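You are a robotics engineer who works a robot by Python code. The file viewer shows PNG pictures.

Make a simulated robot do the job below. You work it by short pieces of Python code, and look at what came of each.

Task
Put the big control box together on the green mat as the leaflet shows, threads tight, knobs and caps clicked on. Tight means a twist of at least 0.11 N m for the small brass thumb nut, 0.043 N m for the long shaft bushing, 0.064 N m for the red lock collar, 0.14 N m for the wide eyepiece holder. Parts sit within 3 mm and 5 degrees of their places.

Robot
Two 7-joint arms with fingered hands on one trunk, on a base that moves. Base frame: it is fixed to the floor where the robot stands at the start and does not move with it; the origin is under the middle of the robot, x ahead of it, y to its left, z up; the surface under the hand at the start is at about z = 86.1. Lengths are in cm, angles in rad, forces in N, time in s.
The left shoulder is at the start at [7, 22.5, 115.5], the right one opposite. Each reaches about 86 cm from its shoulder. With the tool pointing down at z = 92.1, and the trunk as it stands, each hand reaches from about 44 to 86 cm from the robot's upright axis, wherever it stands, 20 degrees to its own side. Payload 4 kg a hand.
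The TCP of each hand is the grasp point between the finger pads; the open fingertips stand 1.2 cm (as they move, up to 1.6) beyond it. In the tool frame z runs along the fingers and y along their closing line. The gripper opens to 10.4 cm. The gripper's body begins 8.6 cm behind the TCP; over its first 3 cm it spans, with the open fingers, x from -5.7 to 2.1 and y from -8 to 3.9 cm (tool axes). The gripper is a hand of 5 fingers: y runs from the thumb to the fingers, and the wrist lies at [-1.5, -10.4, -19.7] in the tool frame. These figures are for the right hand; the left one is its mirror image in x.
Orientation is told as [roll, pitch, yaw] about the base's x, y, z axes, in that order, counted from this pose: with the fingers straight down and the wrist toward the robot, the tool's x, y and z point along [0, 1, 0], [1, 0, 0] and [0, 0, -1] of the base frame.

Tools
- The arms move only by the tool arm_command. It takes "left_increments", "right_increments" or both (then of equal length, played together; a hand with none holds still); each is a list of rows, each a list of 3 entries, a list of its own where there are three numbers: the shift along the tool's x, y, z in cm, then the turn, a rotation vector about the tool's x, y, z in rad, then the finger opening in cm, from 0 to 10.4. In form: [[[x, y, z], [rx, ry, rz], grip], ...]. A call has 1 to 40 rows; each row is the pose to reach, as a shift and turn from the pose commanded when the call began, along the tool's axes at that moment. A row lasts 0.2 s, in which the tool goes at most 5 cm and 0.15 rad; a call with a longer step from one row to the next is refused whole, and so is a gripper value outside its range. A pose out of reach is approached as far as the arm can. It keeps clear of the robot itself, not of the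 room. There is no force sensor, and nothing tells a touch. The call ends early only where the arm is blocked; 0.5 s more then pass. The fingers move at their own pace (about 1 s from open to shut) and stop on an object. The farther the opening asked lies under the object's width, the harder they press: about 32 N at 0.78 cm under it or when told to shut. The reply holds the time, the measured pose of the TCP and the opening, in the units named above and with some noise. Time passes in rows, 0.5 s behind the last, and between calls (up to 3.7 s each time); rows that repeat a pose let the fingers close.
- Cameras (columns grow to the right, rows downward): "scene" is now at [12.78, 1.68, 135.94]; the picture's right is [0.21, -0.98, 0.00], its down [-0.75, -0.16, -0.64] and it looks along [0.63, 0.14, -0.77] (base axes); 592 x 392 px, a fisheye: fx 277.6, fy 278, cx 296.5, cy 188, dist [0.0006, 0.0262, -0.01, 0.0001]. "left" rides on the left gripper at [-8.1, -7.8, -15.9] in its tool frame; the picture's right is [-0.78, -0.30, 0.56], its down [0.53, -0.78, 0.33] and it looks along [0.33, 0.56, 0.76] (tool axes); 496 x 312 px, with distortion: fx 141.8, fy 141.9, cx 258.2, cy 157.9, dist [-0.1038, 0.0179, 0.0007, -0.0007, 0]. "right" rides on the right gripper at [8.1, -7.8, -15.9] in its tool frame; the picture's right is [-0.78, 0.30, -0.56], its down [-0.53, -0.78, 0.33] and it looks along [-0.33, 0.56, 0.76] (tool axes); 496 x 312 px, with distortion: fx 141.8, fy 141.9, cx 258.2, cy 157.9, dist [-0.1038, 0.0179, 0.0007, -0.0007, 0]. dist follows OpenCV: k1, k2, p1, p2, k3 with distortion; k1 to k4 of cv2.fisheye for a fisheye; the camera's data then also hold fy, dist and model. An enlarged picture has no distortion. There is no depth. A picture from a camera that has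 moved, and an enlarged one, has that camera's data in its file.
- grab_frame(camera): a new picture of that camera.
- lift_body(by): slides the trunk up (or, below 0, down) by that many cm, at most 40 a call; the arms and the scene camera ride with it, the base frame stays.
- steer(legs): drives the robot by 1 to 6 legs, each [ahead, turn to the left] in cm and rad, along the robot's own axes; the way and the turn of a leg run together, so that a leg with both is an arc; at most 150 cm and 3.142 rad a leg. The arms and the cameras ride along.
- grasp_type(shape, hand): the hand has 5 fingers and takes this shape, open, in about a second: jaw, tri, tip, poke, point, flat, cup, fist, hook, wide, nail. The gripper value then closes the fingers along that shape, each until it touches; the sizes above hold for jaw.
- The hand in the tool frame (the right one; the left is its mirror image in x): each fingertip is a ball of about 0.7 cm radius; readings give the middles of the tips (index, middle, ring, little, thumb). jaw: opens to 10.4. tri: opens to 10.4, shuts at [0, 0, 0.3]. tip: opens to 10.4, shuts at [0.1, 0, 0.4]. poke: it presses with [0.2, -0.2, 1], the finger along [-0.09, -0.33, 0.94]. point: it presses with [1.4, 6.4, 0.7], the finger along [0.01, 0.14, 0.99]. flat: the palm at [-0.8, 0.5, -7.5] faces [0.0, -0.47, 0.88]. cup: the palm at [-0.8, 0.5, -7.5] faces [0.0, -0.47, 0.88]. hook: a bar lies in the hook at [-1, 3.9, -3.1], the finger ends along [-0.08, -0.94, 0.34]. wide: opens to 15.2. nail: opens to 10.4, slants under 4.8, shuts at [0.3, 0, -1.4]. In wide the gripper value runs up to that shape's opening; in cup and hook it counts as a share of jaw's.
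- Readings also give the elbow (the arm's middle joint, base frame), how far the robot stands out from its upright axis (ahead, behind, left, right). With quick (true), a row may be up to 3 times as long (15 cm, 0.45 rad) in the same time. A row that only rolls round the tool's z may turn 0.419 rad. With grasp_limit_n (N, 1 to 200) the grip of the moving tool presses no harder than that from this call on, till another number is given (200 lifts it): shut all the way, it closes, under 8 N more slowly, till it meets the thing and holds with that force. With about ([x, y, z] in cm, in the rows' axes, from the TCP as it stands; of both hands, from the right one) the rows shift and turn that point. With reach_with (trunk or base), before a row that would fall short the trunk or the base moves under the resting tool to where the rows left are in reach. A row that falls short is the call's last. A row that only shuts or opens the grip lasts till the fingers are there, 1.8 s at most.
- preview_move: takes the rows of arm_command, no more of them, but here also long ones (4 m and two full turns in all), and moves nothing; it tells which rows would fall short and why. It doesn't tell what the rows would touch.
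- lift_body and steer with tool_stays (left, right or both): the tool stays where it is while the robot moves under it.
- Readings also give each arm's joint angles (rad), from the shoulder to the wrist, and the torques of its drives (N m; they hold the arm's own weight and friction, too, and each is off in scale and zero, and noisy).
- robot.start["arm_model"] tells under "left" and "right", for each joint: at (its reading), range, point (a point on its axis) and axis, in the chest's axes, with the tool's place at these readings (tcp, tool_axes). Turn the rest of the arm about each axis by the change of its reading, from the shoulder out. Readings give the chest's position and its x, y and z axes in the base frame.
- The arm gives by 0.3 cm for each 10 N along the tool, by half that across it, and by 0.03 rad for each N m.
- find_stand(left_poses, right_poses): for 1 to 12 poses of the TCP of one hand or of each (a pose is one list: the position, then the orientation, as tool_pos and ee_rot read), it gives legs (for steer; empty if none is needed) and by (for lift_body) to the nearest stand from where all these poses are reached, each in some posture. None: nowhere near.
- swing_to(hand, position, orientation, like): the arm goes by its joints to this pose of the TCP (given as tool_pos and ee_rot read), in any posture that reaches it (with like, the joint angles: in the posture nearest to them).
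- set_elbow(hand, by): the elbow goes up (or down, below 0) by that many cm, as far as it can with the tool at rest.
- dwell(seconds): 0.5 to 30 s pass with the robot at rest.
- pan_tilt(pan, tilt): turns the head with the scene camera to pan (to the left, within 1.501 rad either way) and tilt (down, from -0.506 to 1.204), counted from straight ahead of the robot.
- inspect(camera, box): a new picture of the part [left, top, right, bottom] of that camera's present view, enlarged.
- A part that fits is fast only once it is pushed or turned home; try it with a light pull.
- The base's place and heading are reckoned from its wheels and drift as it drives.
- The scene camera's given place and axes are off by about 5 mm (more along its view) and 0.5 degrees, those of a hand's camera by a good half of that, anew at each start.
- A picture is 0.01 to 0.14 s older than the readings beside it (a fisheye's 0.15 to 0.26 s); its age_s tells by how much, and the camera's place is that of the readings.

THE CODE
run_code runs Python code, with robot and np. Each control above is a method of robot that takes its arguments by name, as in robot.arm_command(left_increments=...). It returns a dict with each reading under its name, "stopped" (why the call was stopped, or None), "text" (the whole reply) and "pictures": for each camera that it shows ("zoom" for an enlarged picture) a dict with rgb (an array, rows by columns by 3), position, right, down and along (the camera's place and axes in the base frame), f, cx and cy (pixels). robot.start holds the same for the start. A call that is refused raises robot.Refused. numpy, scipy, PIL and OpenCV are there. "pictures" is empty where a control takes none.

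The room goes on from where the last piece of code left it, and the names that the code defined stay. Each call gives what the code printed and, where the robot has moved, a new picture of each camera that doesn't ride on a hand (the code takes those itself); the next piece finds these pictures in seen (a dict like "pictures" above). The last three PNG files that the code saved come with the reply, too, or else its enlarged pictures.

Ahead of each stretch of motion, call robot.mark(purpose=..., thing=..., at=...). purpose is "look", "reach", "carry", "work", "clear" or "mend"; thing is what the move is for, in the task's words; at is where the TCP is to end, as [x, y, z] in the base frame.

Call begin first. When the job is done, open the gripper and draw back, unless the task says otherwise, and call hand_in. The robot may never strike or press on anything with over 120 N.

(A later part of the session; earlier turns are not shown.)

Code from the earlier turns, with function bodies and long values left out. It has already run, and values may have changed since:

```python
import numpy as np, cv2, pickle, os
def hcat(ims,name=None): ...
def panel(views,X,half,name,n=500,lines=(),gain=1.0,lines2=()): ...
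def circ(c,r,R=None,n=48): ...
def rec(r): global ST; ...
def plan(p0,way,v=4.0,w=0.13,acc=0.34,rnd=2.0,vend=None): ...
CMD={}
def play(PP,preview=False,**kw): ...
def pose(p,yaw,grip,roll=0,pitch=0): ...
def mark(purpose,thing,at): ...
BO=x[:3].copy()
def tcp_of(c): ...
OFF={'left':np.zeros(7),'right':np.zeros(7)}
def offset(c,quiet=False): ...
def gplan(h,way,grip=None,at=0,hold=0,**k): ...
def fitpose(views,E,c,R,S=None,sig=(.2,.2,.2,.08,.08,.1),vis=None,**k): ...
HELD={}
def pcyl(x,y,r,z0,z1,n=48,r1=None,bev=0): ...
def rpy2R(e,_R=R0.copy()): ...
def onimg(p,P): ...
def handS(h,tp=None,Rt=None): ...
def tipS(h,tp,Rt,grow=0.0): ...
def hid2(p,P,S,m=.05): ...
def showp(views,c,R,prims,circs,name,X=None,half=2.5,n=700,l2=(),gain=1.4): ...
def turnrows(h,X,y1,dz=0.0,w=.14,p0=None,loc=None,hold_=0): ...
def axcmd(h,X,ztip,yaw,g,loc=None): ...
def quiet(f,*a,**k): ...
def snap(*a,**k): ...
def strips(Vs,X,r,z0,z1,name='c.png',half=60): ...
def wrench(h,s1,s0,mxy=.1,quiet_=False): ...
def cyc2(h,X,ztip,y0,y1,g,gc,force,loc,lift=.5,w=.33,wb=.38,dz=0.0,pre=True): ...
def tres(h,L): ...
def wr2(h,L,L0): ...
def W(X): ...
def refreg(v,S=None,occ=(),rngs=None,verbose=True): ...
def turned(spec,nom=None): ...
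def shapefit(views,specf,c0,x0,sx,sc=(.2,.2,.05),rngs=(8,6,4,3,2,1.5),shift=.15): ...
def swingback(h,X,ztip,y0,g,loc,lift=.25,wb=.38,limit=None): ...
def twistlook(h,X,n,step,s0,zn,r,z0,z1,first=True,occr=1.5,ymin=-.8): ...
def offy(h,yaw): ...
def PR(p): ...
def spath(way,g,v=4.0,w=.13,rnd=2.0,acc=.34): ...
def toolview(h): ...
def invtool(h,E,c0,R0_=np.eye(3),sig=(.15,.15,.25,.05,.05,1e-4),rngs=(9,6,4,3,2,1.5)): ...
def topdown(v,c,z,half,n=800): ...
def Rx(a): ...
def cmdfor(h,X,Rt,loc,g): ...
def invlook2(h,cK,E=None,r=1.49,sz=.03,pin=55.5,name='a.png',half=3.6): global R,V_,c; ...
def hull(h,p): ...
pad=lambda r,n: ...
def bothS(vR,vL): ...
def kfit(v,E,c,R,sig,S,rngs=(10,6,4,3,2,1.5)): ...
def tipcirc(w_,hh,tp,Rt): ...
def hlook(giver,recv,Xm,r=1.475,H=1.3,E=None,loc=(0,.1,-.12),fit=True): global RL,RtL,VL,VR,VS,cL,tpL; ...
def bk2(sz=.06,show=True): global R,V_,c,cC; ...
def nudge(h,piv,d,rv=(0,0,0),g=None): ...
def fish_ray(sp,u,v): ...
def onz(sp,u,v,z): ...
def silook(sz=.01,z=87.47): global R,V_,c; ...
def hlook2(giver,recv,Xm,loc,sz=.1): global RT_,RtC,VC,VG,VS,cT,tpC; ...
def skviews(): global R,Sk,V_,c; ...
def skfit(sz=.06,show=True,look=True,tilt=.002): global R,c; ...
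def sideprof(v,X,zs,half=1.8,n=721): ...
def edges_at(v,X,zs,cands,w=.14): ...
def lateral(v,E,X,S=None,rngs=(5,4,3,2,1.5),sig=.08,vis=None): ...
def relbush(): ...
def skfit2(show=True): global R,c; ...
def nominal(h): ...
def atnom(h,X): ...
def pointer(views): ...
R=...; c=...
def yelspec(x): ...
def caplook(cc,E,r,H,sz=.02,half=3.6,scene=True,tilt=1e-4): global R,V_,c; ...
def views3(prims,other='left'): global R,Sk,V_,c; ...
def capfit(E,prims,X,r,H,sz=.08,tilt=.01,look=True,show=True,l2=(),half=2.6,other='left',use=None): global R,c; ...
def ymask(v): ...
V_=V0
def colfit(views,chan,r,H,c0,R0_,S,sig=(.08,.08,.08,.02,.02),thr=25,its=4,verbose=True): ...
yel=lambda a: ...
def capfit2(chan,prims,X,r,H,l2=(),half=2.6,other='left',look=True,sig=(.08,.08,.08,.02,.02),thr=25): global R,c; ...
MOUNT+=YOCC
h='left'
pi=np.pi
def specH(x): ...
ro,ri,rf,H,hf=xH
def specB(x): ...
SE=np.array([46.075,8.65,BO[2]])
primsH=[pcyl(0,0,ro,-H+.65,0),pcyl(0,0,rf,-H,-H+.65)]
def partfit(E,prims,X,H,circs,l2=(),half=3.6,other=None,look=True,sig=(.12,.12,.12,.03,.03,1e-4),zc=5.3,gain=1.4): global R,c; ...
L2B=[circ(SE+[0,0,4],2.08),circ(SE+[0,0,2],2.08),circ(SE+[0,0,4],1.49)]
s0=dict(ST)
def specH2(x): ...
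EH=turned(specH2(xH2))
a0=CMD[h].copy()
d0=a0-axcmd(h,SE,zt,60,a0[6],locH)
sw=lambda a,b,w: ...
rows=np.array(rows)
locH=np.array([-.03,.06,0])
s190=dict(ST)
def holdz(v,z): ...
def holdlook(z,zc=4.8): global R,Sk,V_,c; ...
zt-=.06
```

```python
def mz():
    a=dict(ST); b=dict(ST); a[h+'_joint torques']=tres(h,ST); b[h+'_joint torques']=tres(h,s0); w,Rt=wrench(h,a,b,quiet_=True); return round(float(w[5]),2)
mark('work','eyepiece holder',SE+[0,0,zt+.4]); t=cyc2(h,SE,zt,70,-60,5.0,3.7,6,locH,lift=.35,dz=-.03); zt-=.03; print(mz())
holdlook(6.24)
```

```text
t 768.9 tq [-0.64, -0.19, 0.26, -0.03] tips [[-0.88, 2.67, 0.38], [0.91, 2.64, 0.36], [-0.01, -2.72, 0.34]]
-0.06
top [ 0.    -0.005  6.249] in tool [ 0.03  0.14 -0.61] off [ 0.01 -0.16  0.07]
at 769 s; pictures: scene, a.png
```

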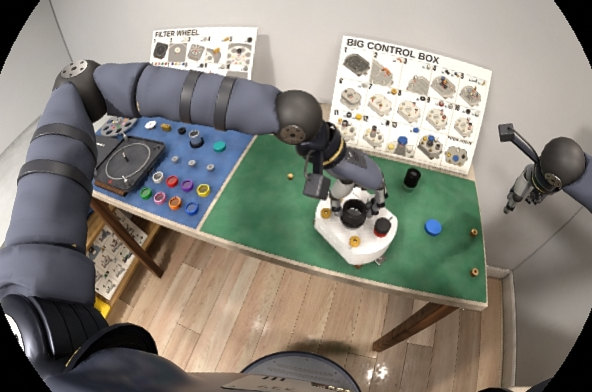

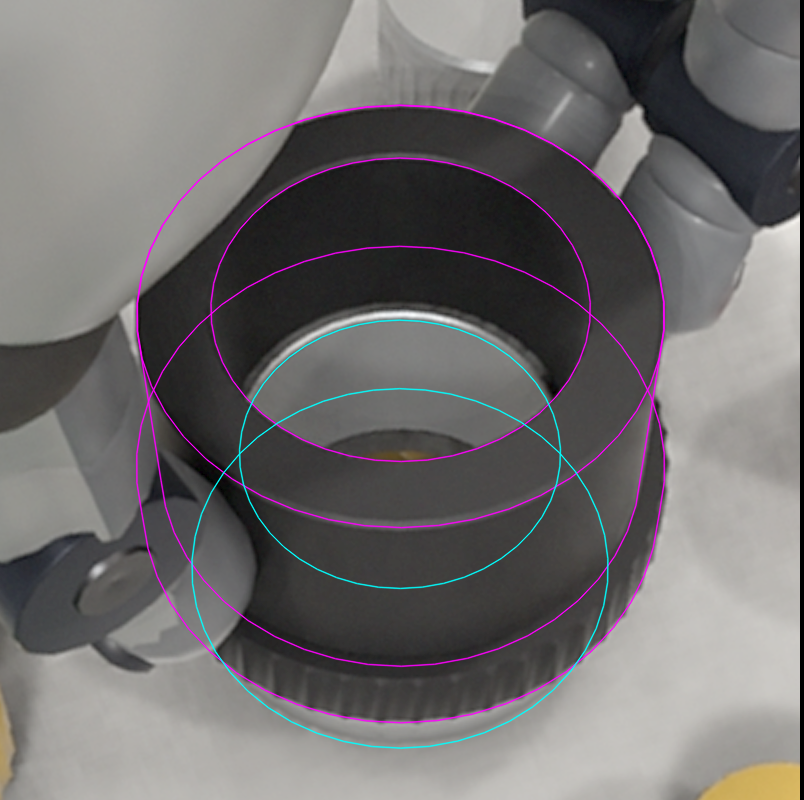

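```python
mark('work','eyepiece holder',SE+[0,0,zt+.4]); t=cyc2(h,SE,zt,-60,-190,5.0,3.7,6,locH,dz=-.03,pre=False) if False else None
rows=np.array([axcmd(h,SE,zt-.03*(-60-y)/130,y,3.7,locH) for y in sw(-60,-190,.33)]); play({h:rows},quick=True); zt-=.03
print(np.array(ST['left_fingertips'])[[0,1,4]].tolist(),mz()); holdlook(6.2)
```

```text
[[-0.98, 2.59, 0.42], [0.86, 2.6, 0.46], [0.03, -2.92, 0.3]] 0.03
top [0.    0.009 6.236] in tool [ 0.07  0.02 -0.72] off [ 0.17 -0.09 -0.02]
at 771 s; pictures: scene, a.png
```

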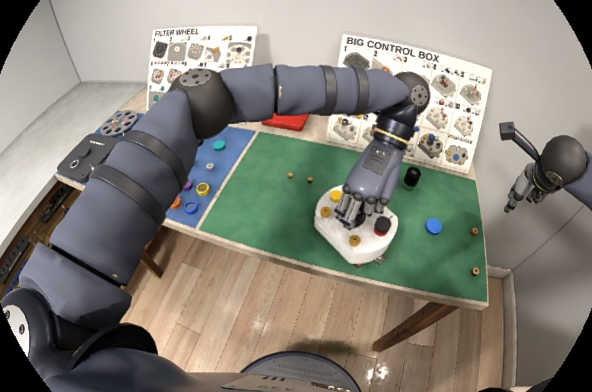

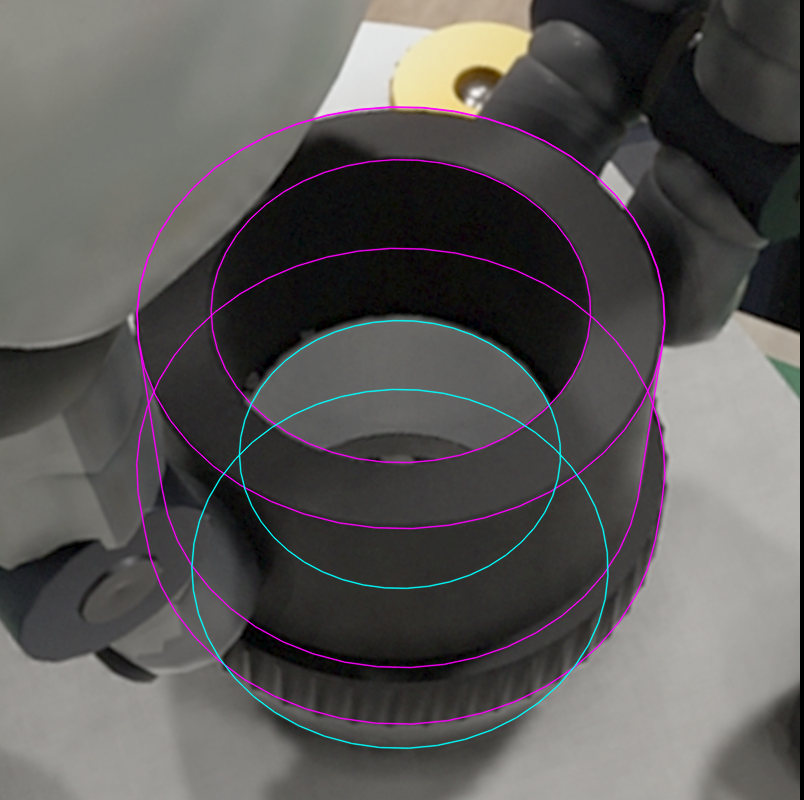

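```python
def tipsxy(): return np.array(ST[h+'_fingertips'])[[0,1,4]]
def dragged(t): return abs(t[2,0])>.3 or abs(t[:2,0].mean()-.03)>.25
mark('work','eyepiece holder',SE+[0,0,zt+.4]); t=cyc2(h,SE,zt,70,-60,5.0,3.7,6,locH,lift=.35,dz=-.02); zt-=.02; m=mz(); print(m)
holdlook(6.2)
if not dragged(tipsxy()) and abs(m)<.13:
    rows=np.array([axcmd(h,SE,zt-.02*(-60-y)/130,y,3.7,locH) for y in sw(-60,-190,.33)]); play({h:rows},quick=True); zt-=.02
    print(tipsxy().tolist(),mz()); holdlook(6.2)
```

```text
t 777.2 tq [-0.43, 0.16, 0.31, 0.04] tips [[-0.88, 2.69, 0.48], [0.81, 2.68, 0.46], [-0.1, -2.78, 0.22]]
-0.07
top [-0.    -0.004  6.255] in tool [ 0.03  0.12 -0.77] off [ 0.03 -0.17 -0.03]
[[-0.88, 2.63, 0.37], [0.89, 2.54, 0.28], [-0.15, -2.92, 0.34]] 0.06
top [ 0.001 -0.     6.224] in tool [ 0.07 -0.04 -0.74] off [ 0.1  -0.08 -0.02]
at 779 s; pictures: scene, a.png
```

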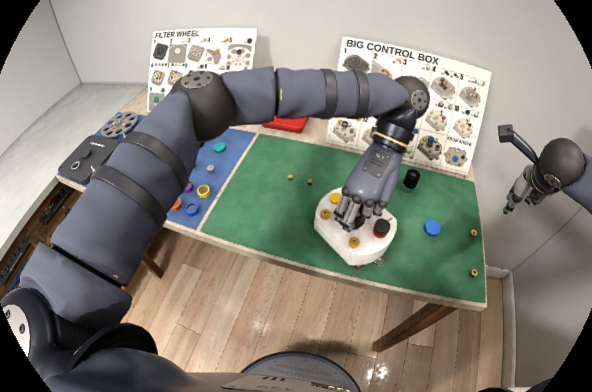

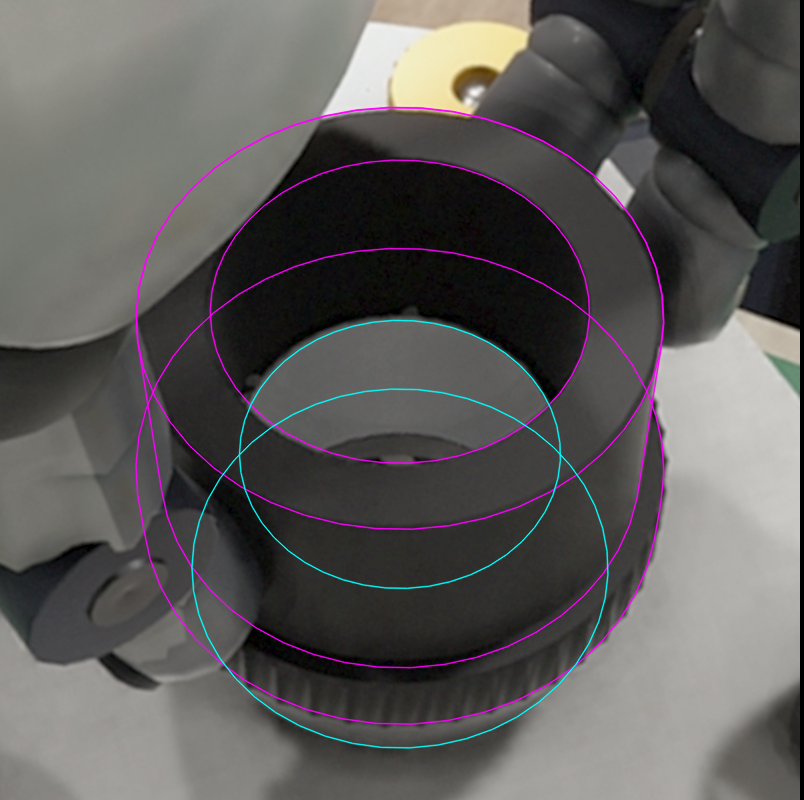

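```python
mark('work','eyepiece holder',CMD[h][:3]); Vs=twistlook(h,SE,3,4.0,s0,6.3,rf,3.3,3.85,occr=2.7,ymin=-2.0)
strips(Vs,SE,rf,3.3,3.85,'c.png',half=50)
```

```text
-190 tips [[-0.88, 2.63, 0.37], [0.89, 2.54, 0.28], [-0.15, -2.92, 0.34]] F [1.2 3.2 0.5] Mz 0.06 off [ 0.1  -0.08 -0.02]
-194 tips [[-0.93, 2.48, 0.37], [0.89, 2.54, 0.28], [-0.15, -2.92, 0.34]] F [ 2.   2.9 -0.2] Mz -0.03 off [ 0.13 -0.07 -0.02]
-198 tips [[-0.91, 2.6, 0.43], [0.89, 2.54, 0.28], [-0.15, -2.92, 0.34]] F [2.6 2.1 0.3] Mz 0.00 off [ 0.17 -0.04 -0.04]
-202 tips [[-0.91, 2.6, 0.43], [0.89, 2.54, 0.28], [-0.15, -2.92, 0.34]] F [ 0.6  0.5 -2.3] Mz 0.02 off [ 0.18 -0.12 -0.01]
at 781 s; pictures: scene, c.png
```

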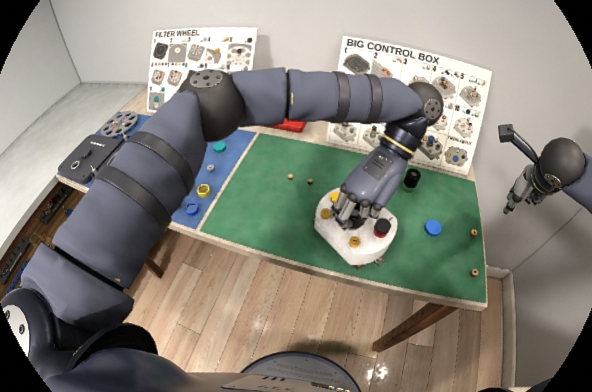

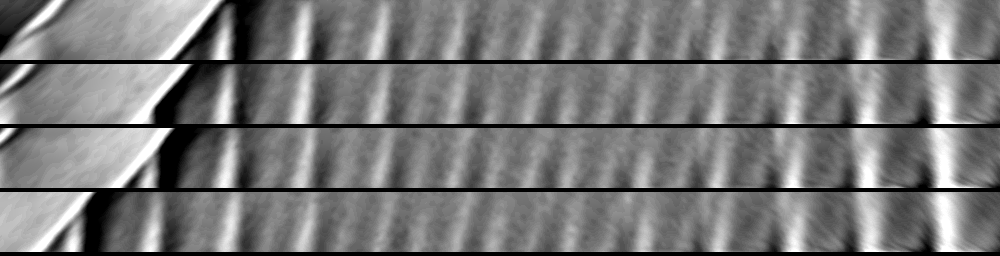

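```python
def avg(n=12):
    T_=[]
    for i in range(n):
        r=robot.grab_frame(camera='right')
        if h+'_joint torques' not in r: return None
        T_.append(r[h+'_joint torques'])
    L=dict(ST); L[h+'_joint torques']=np.mean(T_,0); L['sd']=np.std(T_,0); L['t']=r.get('time_s'); return L
La=avg(); print(None if La is None else (La[h+'_joint torques'].round(3),La['sd'].round(3),La['t']))
```

```text
None
at 781 s; pictures: none, as the robot has not moved
```

```python
mark('work','eyepiece holder',SE+[0,0,zt+.4]); print(zt)
swingback(h,SE,zt,-150,5.0,locH,lift=.1); sA=dict(ST); print(mz())
q=axcmd(h,SE,zt,-152,3.2,locH); q2=axcmd(h,SE,zt,-152.2,3.2,locH); play({h:np.array([q,q2,q2,q2])},grasp_limit_n=14)
Vs=twistlook(h,SE,5,5.0,s0,6.3,rf,3.3,3.85,occr=2.7,ymin=-2.0); print(ST['left_finger_gap'])
strips(Vs,SE,rf,3.3,3.85,'c.png',half=50); holdlook(6.23)
```

```text
5.090000000000002
0.0
-152 tips [[-0.92, 2.55, 0.43], [0.89, 2.63, 0.42], [0.02, -2.83, 0.32]] F [ 0.8  1.7 -2.4] Mz 0.03 off [ 0.07 -0.    0.01]
-157 tips [[-0.92, 2.55, 0.43], [0.84, 2.45, 0.46], [-0.21, -2.79, 0.3]] F [ 1.7  1.4 -3.2] Mz -0.10 off [ 0.09 -0.07 -0.01]
-162 tips [[-0.92, 2.55, 0.43], [0.9, 2.53, 0.35], [-0.33, -2.84, 0.28]] F [ 1.   1.4 -3.3] Mz -0.15 off [ 0.11 -0.09  0.02]
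-167 tips [[-0.92, 2.55, 0.43], [0.9, 2.53, 0.35], [-0.16, -2.86, 0.27]] F [ 1.6  2.  -3.7] Mz -0.18 off [ 0.11 -0.1   0.  ]
-172 tips [[-0.92, 2.55, 0.43], [0.96, 2.5, 0.43], [-0.08, -2.81, 0.34]] F [ 1.9  1.2 -3. ] Mz -0.18 off [ 0.14 -0.07  0.02]
-177 tips [[-0.92, 2.55, 0.43], [0.96, 2.5, 0.43], [-0.08, -2.81, 0.34]] F [ 2.5  1.9 -2.4] Mz -0.22 off [ 0.15 -0.05  0.04]
3.76
top [0.001 0.001 6.242] in tool [ 0.11  0.03 -0.7 ] off [ 0.15 -0.05  0.04]
at 788 s; pictures: scene, c.png, a.png
```

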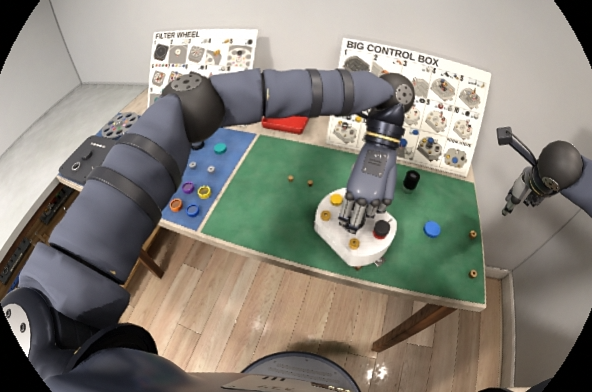

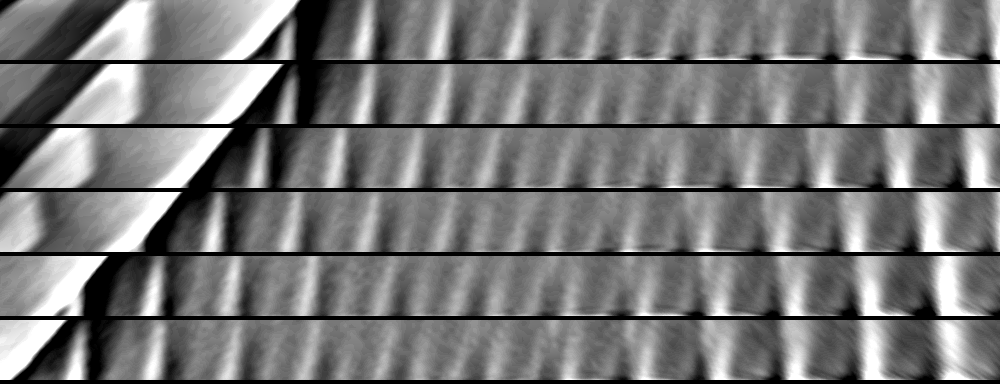

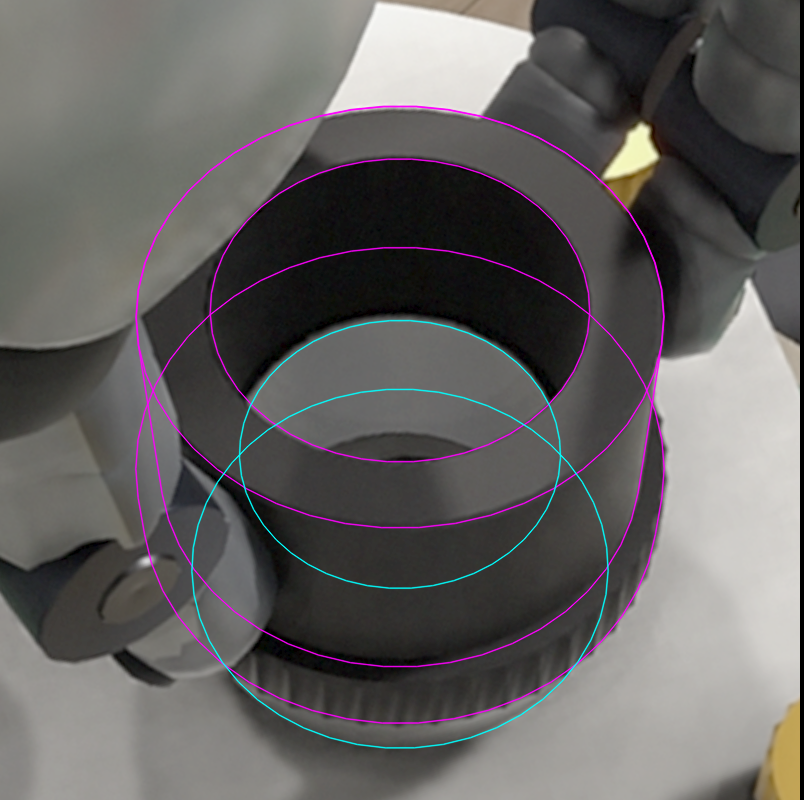

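```python
mark('work','eyepiece holder',CMD[h][:3]); Vs2=twistlook(h,SE,2,5.0,s0,6.3,rf,3.3,3.85,first=False,occr=2.7,ymin=-2.0); sB=dict(ST)
strips(Vs[-3:]+Vs2,SE,rf,3.3,3.85,'c.png',half=50); wr2(h,sB,s190); wr2(h,sB,sA); print(sB['left_joint torques'],s190['left_joint torques'])
```

```text
-182 tips [[-0.92, 2.55, 0.43], [0.96, 2.5, 0.43], [-0.08, -2.81, 0.34]] F [ 3.4  3.  -2.5] Mz -0.22 off [ 0.16 -0.1   0.05]
-187 tips [[-0.92, 2.55, 0.43], [0.96, 2.5, 0.43], [0.19, -2.87, 0.31]] F [0.5 2.1 0.3] Mz -0.14 off [ 0.15 -0.25  0.02]
  F tool [ 1.7  0.9 -1.2] Mz -0.219 +- 0.058 res [ 1.9  0.1 -0.8  1.1 -0.1  0.2  0.1]
  F tool [0.5 2.5 1.3] Mz -0.173 +- 0.057 res [ 0.9  0.4 -0.1  1.1 -0.1  0.2  0.1]
[23.76, -0.09, 9.06, 0.41, 0.87, -0.7, -0.11] [24.73, 1.06, 8.13, 0.01, 0.31, -0.7, 0.13]
at 789 s; pictures: scene, c.png
```

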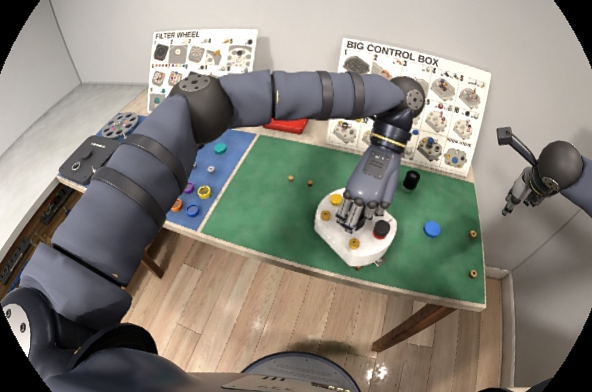

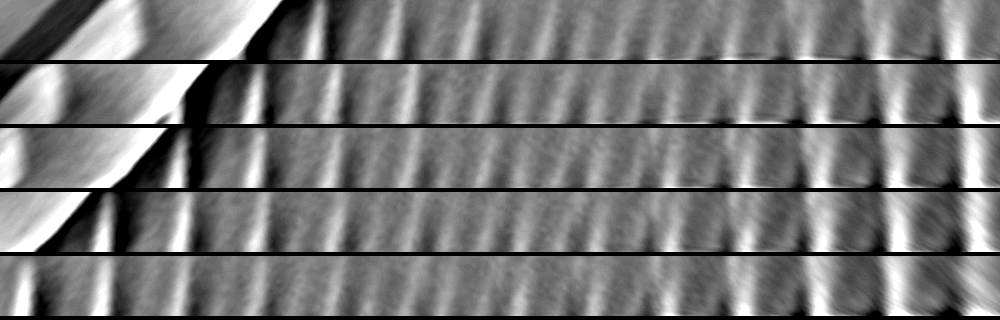

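```python
mark('work','eyepiece holder',CMD[h][:3]); p=turnrows(h,SE,-190,w=.3)[-1]; play({h:np.array([p,p])},grasp_limit_n=18)
Vs3=twistlook(h,SE,2,5.0,s0,6.3,rf,3.3,3.85,occr=2.7,ymin=-2.0); sB=dict(ST)
strips(Vs2+Vs3,SE,rf,3.3,3.85,'c.png',half=50); wr2(h,sB,s190); print(ST['left_finger_gap']); holdlook(6.23)
```

```text
-190 tips [[-0.92, 2.55, 0.43], [0.96, 2.5, 0.43], [0.2, -2.77, 0.34]] F [-1.4  2.2  1.6] Mz -0.15 off [ 0.17 -0.25  0.03]
-195 tips [[-0.87, 2.51, 0.35], [0.94, 2.4, 0.36], [-0.01, -2.85, 0.27]] F [-1.5  0.8 -0. ] Mz -0.25 off [ 0.15 -0.29  0.04]
-200 tips [[-0.87, 2.51, 0.35], [0.94, 2.4, 0.36], [0.12, -2.62, 0.27]] F [-2.9  0.9  0.7] Mz -0.28 off [ 0.11 -0.38  0.02]
  F tool [-1.7 -0.5 -0.9] Mz -0.347 +- 0.058 res [-0.8  0.6  0.5  0.2 -0.1  0.  -0. ]
3.59
top [0.034 0.001 6.249] in tool [-0.24  0.01 -0.73] off [ 0.11 -0.38  0.02]
at 791 s; pictures: scene, c.png, a.png
```

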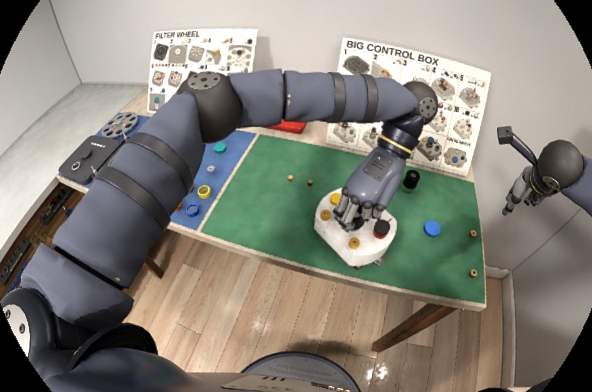

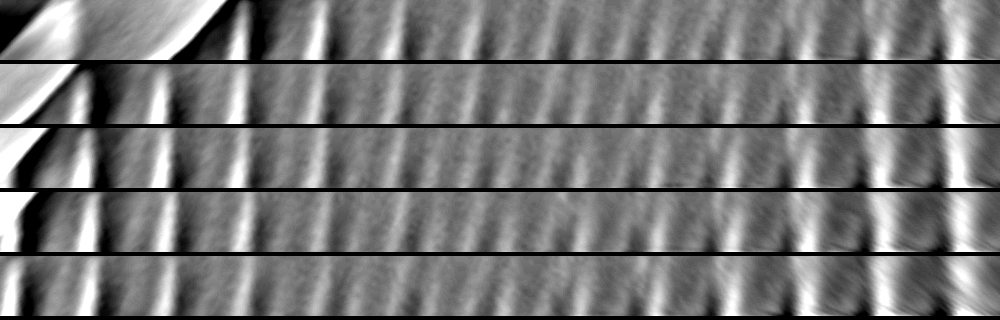

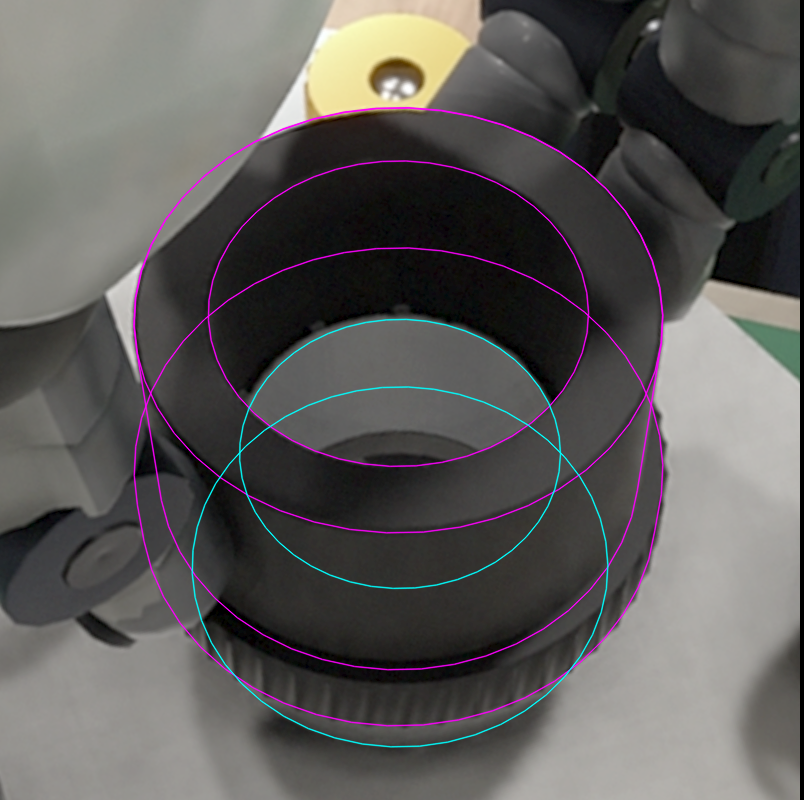

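```python
zH=6.235; MOUNT+= [pcyl(SE[0],SE[1],2.5,BO[2]+3.2,BO[2]+4.0),pcyl(SE[0],SE[1],2.3,BO[2]+4.0,BO[2]+zH+.03)]
l0=CMD['left'].copy(); l1=l0.copy(); l1[6]=5.3; l1[5]+=.004; l2=l1.copy(); l2[5]+=.01; l2[2]+=.1
la=l2.copy(); la[2]+=3.0; la[5]+=.1
lb=pose([46,16,103],-170,5.3); lc=pose([45,37,105],-70,5.3)
Pl=plan(l2,[la,lb,lc],v=3.2,w=.145,rnd=1.5); Pl[:,6]=5.3; Bq=np.vstack([l1,l2,Pl])
cE=np.array([66.09,-.5,91.32]); Re=rpy2R([0,0,np.radians(-40)]); OFF['right'][:3]=[.1,-.15,0]
pE=cmdfor('right',cE,Re,[.03,0,2.0],4.7); r0=CMD['right'].copy()
Pr=spath([PR(r0),(pE[:3]+[-.8,-4,2.6],Re),(pE[:3]+[0,0,1.2],Re),PR(pE)],4.7,v=2.8,rnd=1.4)
n=max(len(Bq),len(Pr)+10); Aq=np.vstack([np.tile(r0,(n-len(Pr)-1,1)),Pr,Pr[-1:]]); Bq=pad(Bq,n); print(n,len(Pl),len(Pr))
from scipy.spatial.distance import cdist as _cd
print([round(_cd(hull('left',b),hull('right',a)).min(),1) for a,b in zip(Aq,Bq)]); print(hull('right',pE).max(0).round(1))
print(np.round(Bq[:,[0,1,2,5]],2).tolist())
print(play({'right':Aq,'left':Bq},preview=True))
```

```text
21 18 11
[np.float64(6.5), np.float64(6.6), np.float64(7.5), np.float64(10.0), np.float64(14.2), np.float64(17.5), np.float64(20.8), np.float64(23.3), np.float64(24.0), np.float64(24.2), np.float64(24.0), np.float64(23.3), np.float64(22.8), np.float64(22.5), np.float64(22.1), np.float64(21.6), np.float64(21.3), np.float64(21.5), np.float64(22.1), np.float64(22.9), np.float64(22.9)]
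[ 71.3  15.1 113. ]
[[45.93, 8.8, 95.62, -3.49], [45.93, 8.8, 95.72, -3.48], [45.93, 8.8, 96.78, -3.44], [45.94, 9.28, 98.79, -3.36], [45.96, 11.65, 100.41, -3.21], [45.98, 14.15, 101.9, -3.07], [45.98, 16.42, 103.01, -2.93], [45.9, 18.15, 103.21, -2.79], [45.82, 19.86, 103.37, -2.65], [45.73, 21.58, 103.53, -2.5], [45.65, 23.29, 103.69, -2.36], [45.57, 25.0, 103.86, -2.22], [45.49, 26.71, 104.02, -2.08], [45.41, 28.42, 104.18, -1.94], [45.33, 30.13, 104.35, -1.79], [45.25, 31.84, 104.51, -1.65], [45.16, 33.55, 104.67, -1.51], [45.08, 35.26, 104.83, -1.37], [45.03, 36.42, 104.94, -1.27], [45.0, 37.0, 105.0, -1.22], [45.0, 37.0, 105.0, -1.22]]
every row is in reach
left fingertips at the last pose, as now bent (base frame): [[45.0, 34.2, 104.6], [46.7, 35.0, 104.6], [47.2, 38.2, 111.5], [48.2, 38.7, 112.1], [44.1, 39.5, 104.7]]
right fingertips at the last pose, as now bent (base frame): [[68.2, -1.1, 92.9], [67.1, -2.4, 92.9], [63.8, -1.9, 98.8], [63.0, -2.7, 99.5], [64.2, 1.1, 93.0]]
at 791 s; pictures: scene
```

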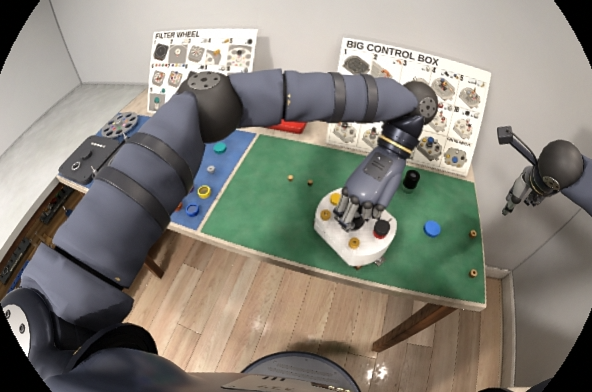

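```python
Bq2=np.vstack([Bq[:2],Bq[1:]]); Aq2=np.vstack([Aq[:1],Aq])
mark('reach','eyepiece',pE[:3]); play({'right':Aq2,'left':Bq2},grasp_limit_n=6); h='right'
print(ST['time_s'],ST['right_tool_pos'],ST['right_finger_gap'],ST['right_fingertips'])
v=snap('right',cE-[0,0,2.5],5.5,1.2,add=False); vs=snap('scene',cE-[0,0,2.5],5.5,1.2,add=False)
hcat([panel([w_],cE-[0,0,2.4],4,None,850,gain=1.8,lines=[circ(cE,1.79),circ(cE-[0,0,5.22],1.58)]) for w_ in (v,vs)],'a.png')
vb=refreg(snap('scene',BO+[0,0,2],12,1.2,add=False),handS('right'),(),verbose=True)
cT,RT_=fitpose([vb],EH,SE+[0,0,zH],np.eye(3),None,(.1,.1,.02,.002,.002,1e-4),lambda p,P:onimg(p,P),rngs=(8,6,4,3,2,1.5)); print((cT-SE).round(3))
showp([vb],cT,RT_,primsH,[(0,ro),(0,ri)],'b.png',SE+[0,0,4.5],8,n=1000,gain=1.2)
```

```text
795.1 [65.84, -0.52, 93.25] 4.48 [[0.88, 3.09, 0.48], [-0.8, 2.94, 0.45], [-2.56, -0.75, -5.41], [-3.64, -0.79, -6.18], [-0.03, -3.06, 0.35]]
  fit: [('222/262', 0.26)]
  cams [([-0.0, -0.0, -0.0], [0.1, -0.0, -0.1])]
  reg scene [ 0.03 -0.03  0.02] [ 0.   -0.02  0.  ] [ 2.  -0.  -3.5]
  fit: [('144/197', 0.25)]
[-0.013 -0.018  6.237]
at 795 s; pictures: scene, a.png, b.png
```

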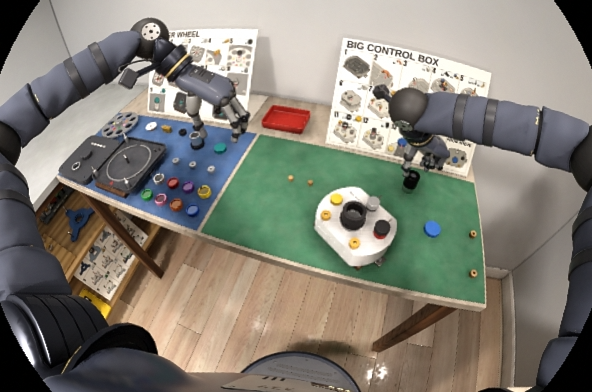

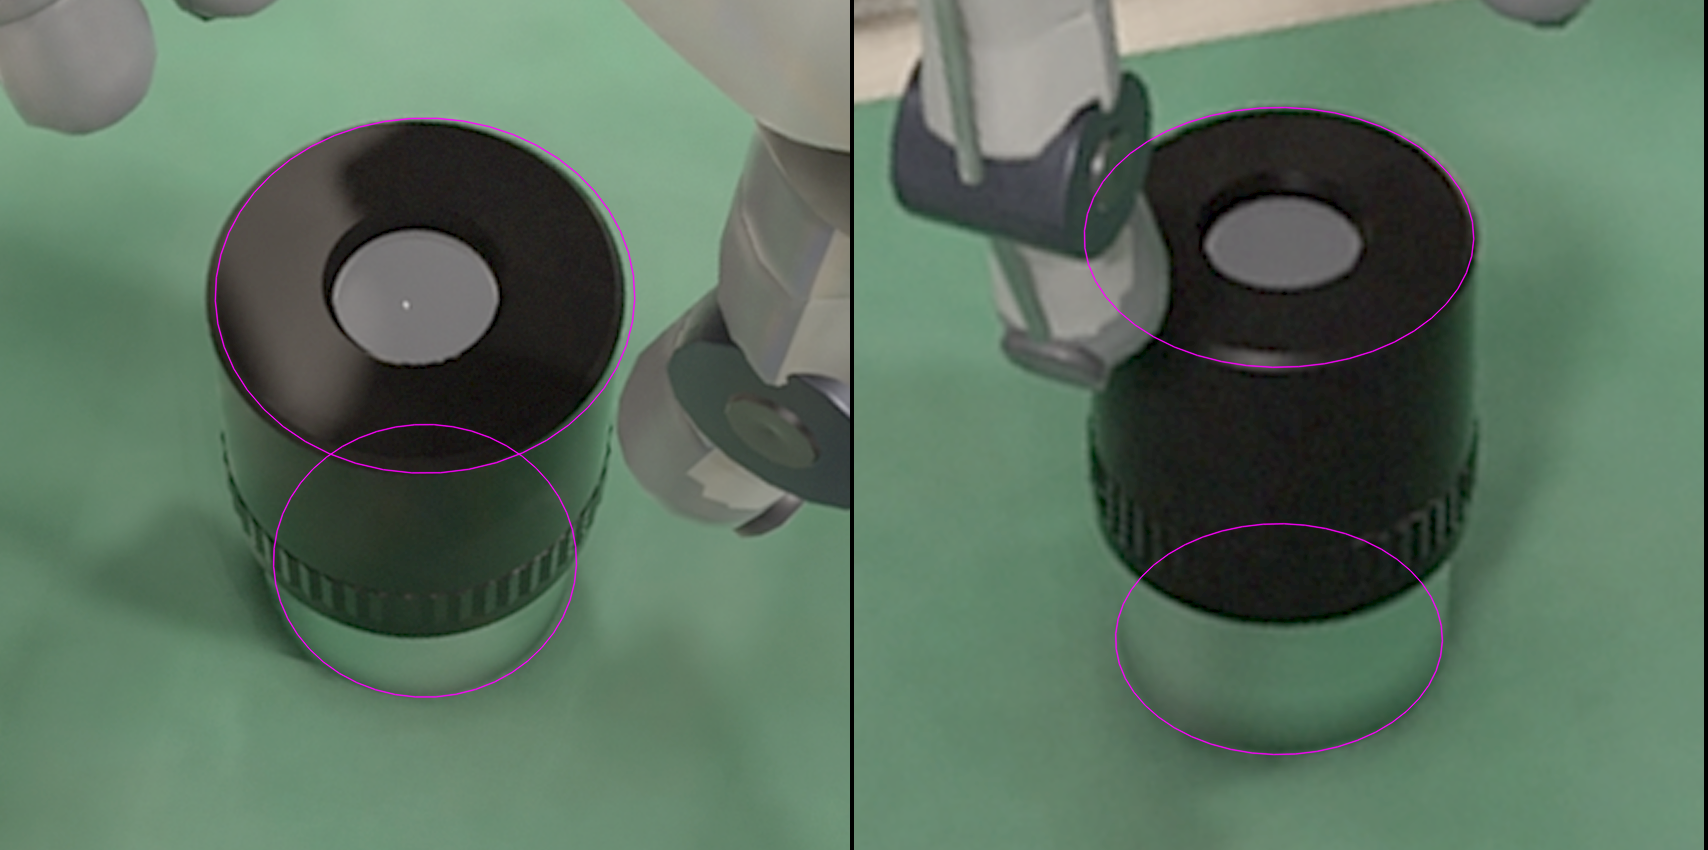

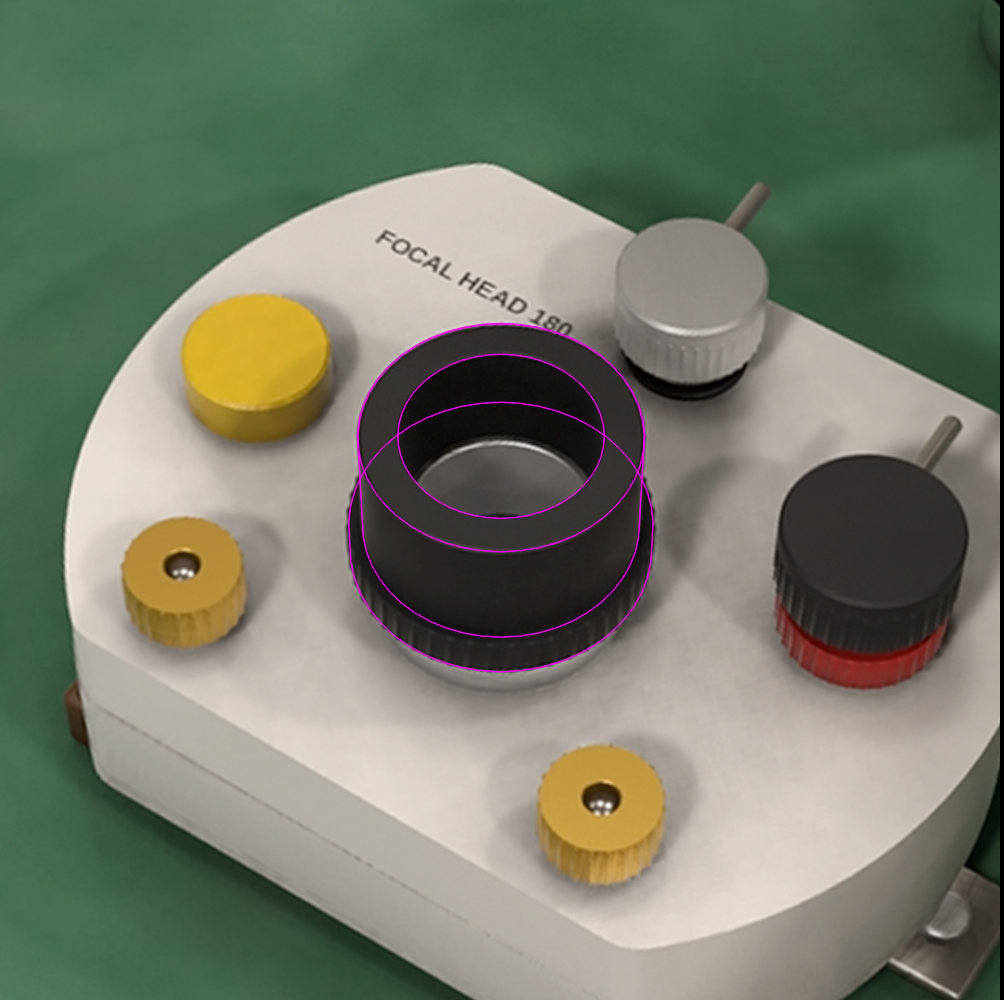

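```python
def specE(x):
    re,rb,He,hs,rk=x
    return ([(-.04,re,pi*.55,pi*1.45),(-hs,rk,-pi*.40,pi*.40),(-He,rb,-pi*.40,pi*.40)],[(re,-2.3,-.2),(rb,-5.1,-4.2)])
cE1,xE=shapefit([v,vs],specE,cE+[.07,0,0],np.array([1.79,1.58,5.2,3.35,1.8]),np.array([.05,.05,.03,.2,.05]),sc=(.2,.2,.03))
re_,rb,He,hs,rk=xE
hcat([panel([w_],cE1-[0,0,2.4],3.4,None,900,gain=2.2,lines=[circ(cE1,re_),circ(cE1-[0,0,He],rb),circ(cE1-[0,0,hs],rk)]) for w_ in (v,vs)],'a.png')
tp,Rt=tcp_of(v); offset(v); print('in tool',(Rt.T@(cE1-tp)).round(2))
```

```text
fit: [('102/136', 0.31), ('97/136', 0.24)]
[66.162 -0.47  91.391  1.769  1.536  5.334  3.324  1.784  0.013 -0.068 -0.119]
right seen-cmd [ 0.097 -0.135 -0.085] [0.054 0.056 0.139]  raw-cmd [ 0.097 -0.135 -0.085] [0.054 0.056 0.139]
in tool [0.09 0.05 1.84]
at 795 s; pictures: a.png
```

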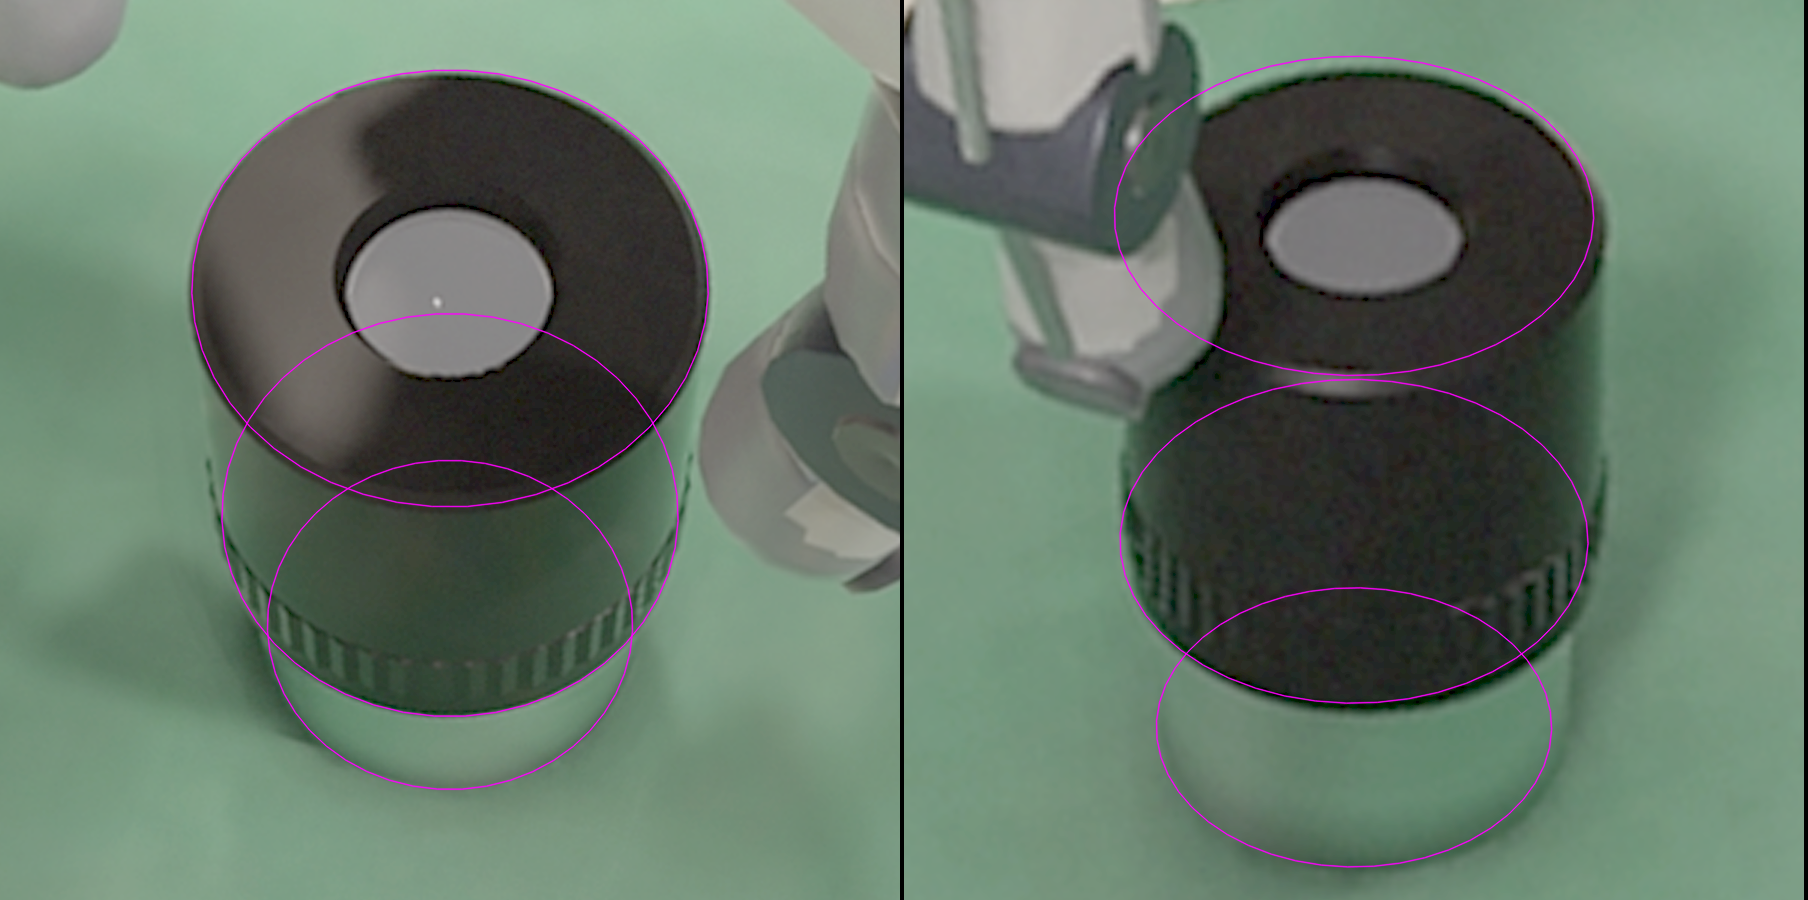

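```python
cE1,xE=shapefit([v,vs],specE,cE1-[0,0,.05],np.array([1.78,1.585,5.25,3.3,1.79]),np.array([.03,.003,.05,.1,.03]),sc=(.1,.1,.02))
re_,rb,He,hs,rk=xE; EE=turned(specE(xE)); primsE=[pcyl(0,0,re_,-hs,0),pcyl(0,0,rb,-He,-hs)]
it=Rt.T@(cE1-tp); print(it.round(2))
p=CMD[h].copy(); p[:3]+=Rt@(it-np.array([.03,.03,-.75]))
mark('reach','eyepiece',p[:3]); play({h:gplan(h,[p],hold=1,v=1.2)})
caplook(cE1,EE,re_,hs,sz=.03)
```

```text
fit: [('101/135', 0.3), ('96/135', 0.23)]
[66.164 -0.495 91.35   1.773  1.541  5.339  3.326  1.789  0.097 -0.051 -0.156]
[0.07 0.07 1.88]
  fit: [('92/130', 0.3)]
[66.12 -0.61 91.41] in tool [-0.14 -0.01 -0.68] lean [0. 0.] off [ 0.19 -0.15  0.05]
[[0.88, 3.09, 0.48], [-0.8, 2.94, 0.45], [-0.03, -3.06, 0.35]] 4.48 [66.12, -0.34, 90.69]
at 796 s; pictures: scene, t.png, a.png
```

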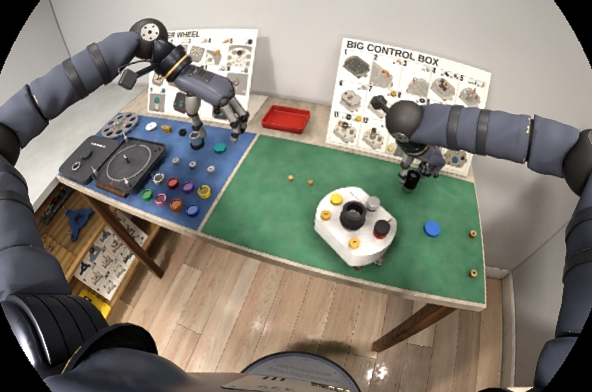

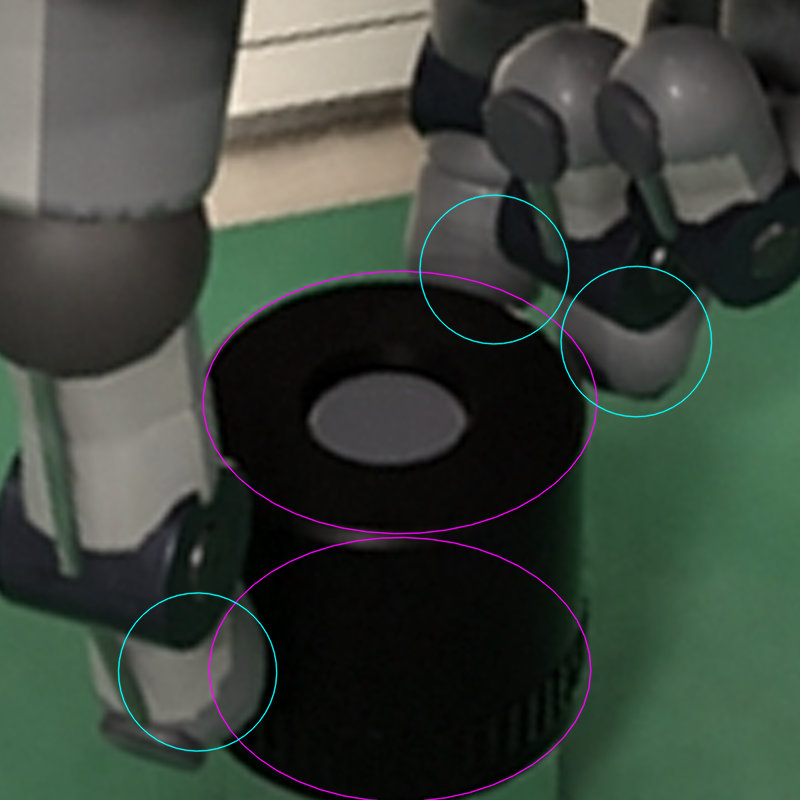

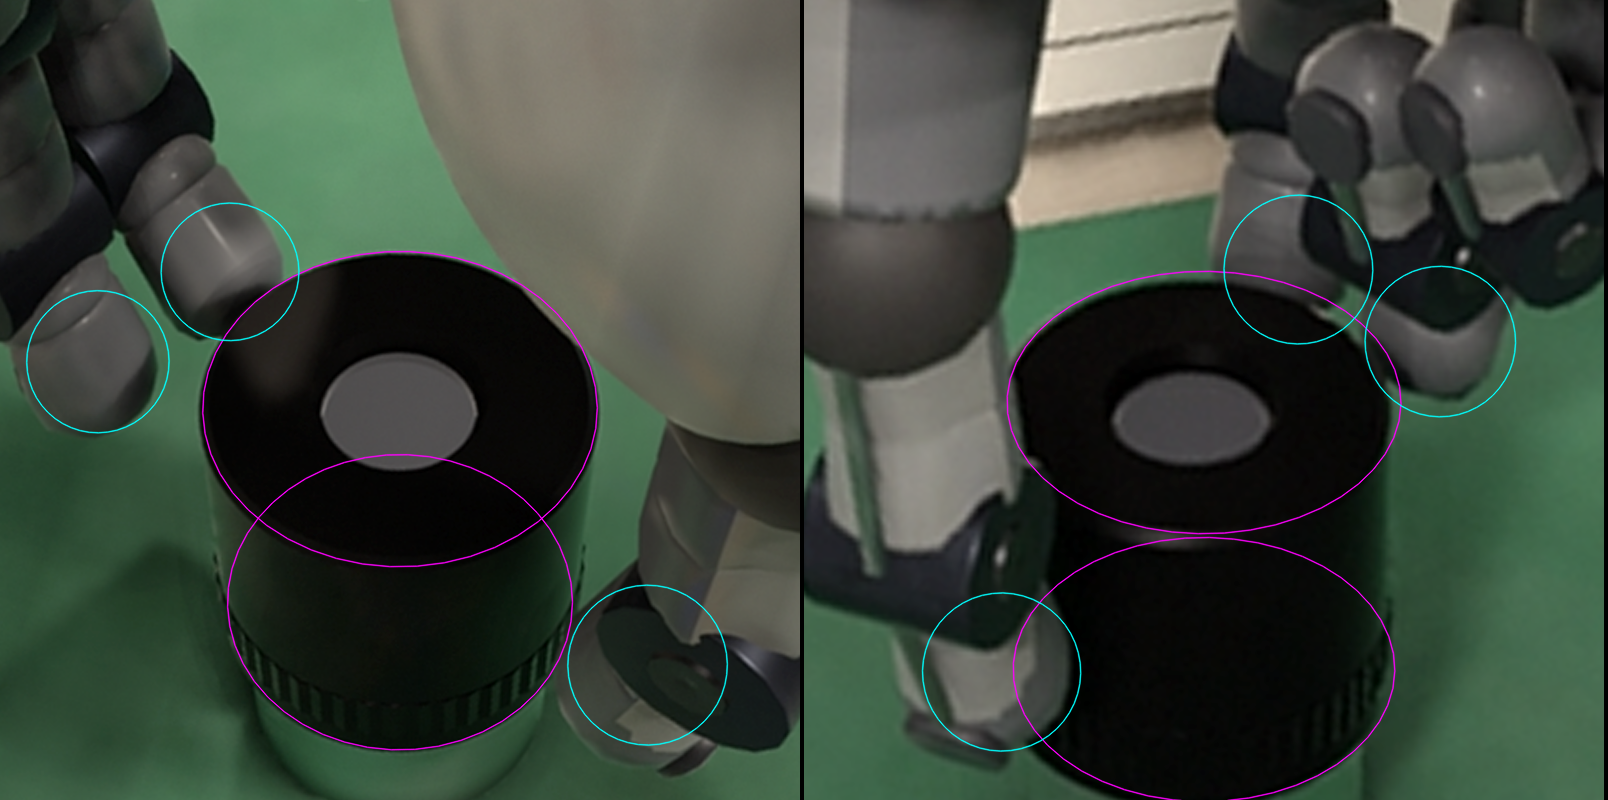

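```python
p=CMD[h].copy(); p[:3]+=rpy2R(p[3:6])@np.array([-.13,-.02,0]); p[6]=3.8; q=p.copy(); q[6]=2.7; cE2=c.copy()
mark('reach','eyepiece',p[:3]); play({h:np.array([p,p,q,q,q])},grasp_limit_n=8); print(tipsxy().tolist(),ST['right_finger_gap'])
t=tipsxy()
if 3.0<ST['right_finger_gap']<3.55:
    P=[q.copy() for _ in range(3)]
    for q_,dz in zip(P,(.3,.8,1.0)): q_[2]+=dz
    mark('carry','eyepiece',SE+[0,0,9]); play({h:np.array(P)}); cE2[2]+=1
caplook(cE2,EE,re_,hs,sz=.1,scene=True,tilt=.02,half=4.5)
tp,Rt=tcp_of(V_[0]); HELD[h]=(Rt.T@(c-tp),Rt.T@R); print(HELD[h])
```

```text
[[0.85, 2.24, 0.4], [-0.94, 2.31, 0.44], [0.0, -2.31, 0.28]] 3.18
  fit: [('79/108', 0.25)]
[66.24 -0.57 92.37] in tool [-0.03  0.13 -0.68] lean [ 0.8 -0.4] off [ 0.24 -0.01  0.01]
[[0.85, 2.24, 0.4], [-0.94, 2.31, 0.44], [0.0, -2.31, 0.28]] 3.13 [65.99, -0.51, 91.68]
(array([-0.03 ,  0.126, -0.679]), array([[ 0.64 ,  0.768,  0.006],
       [ 0.768, -0.64 ,  0.015],
       [ 0.016, -0.005, -1.   ]]))
at 800 s; pictures: scene, t.png, a.png
```

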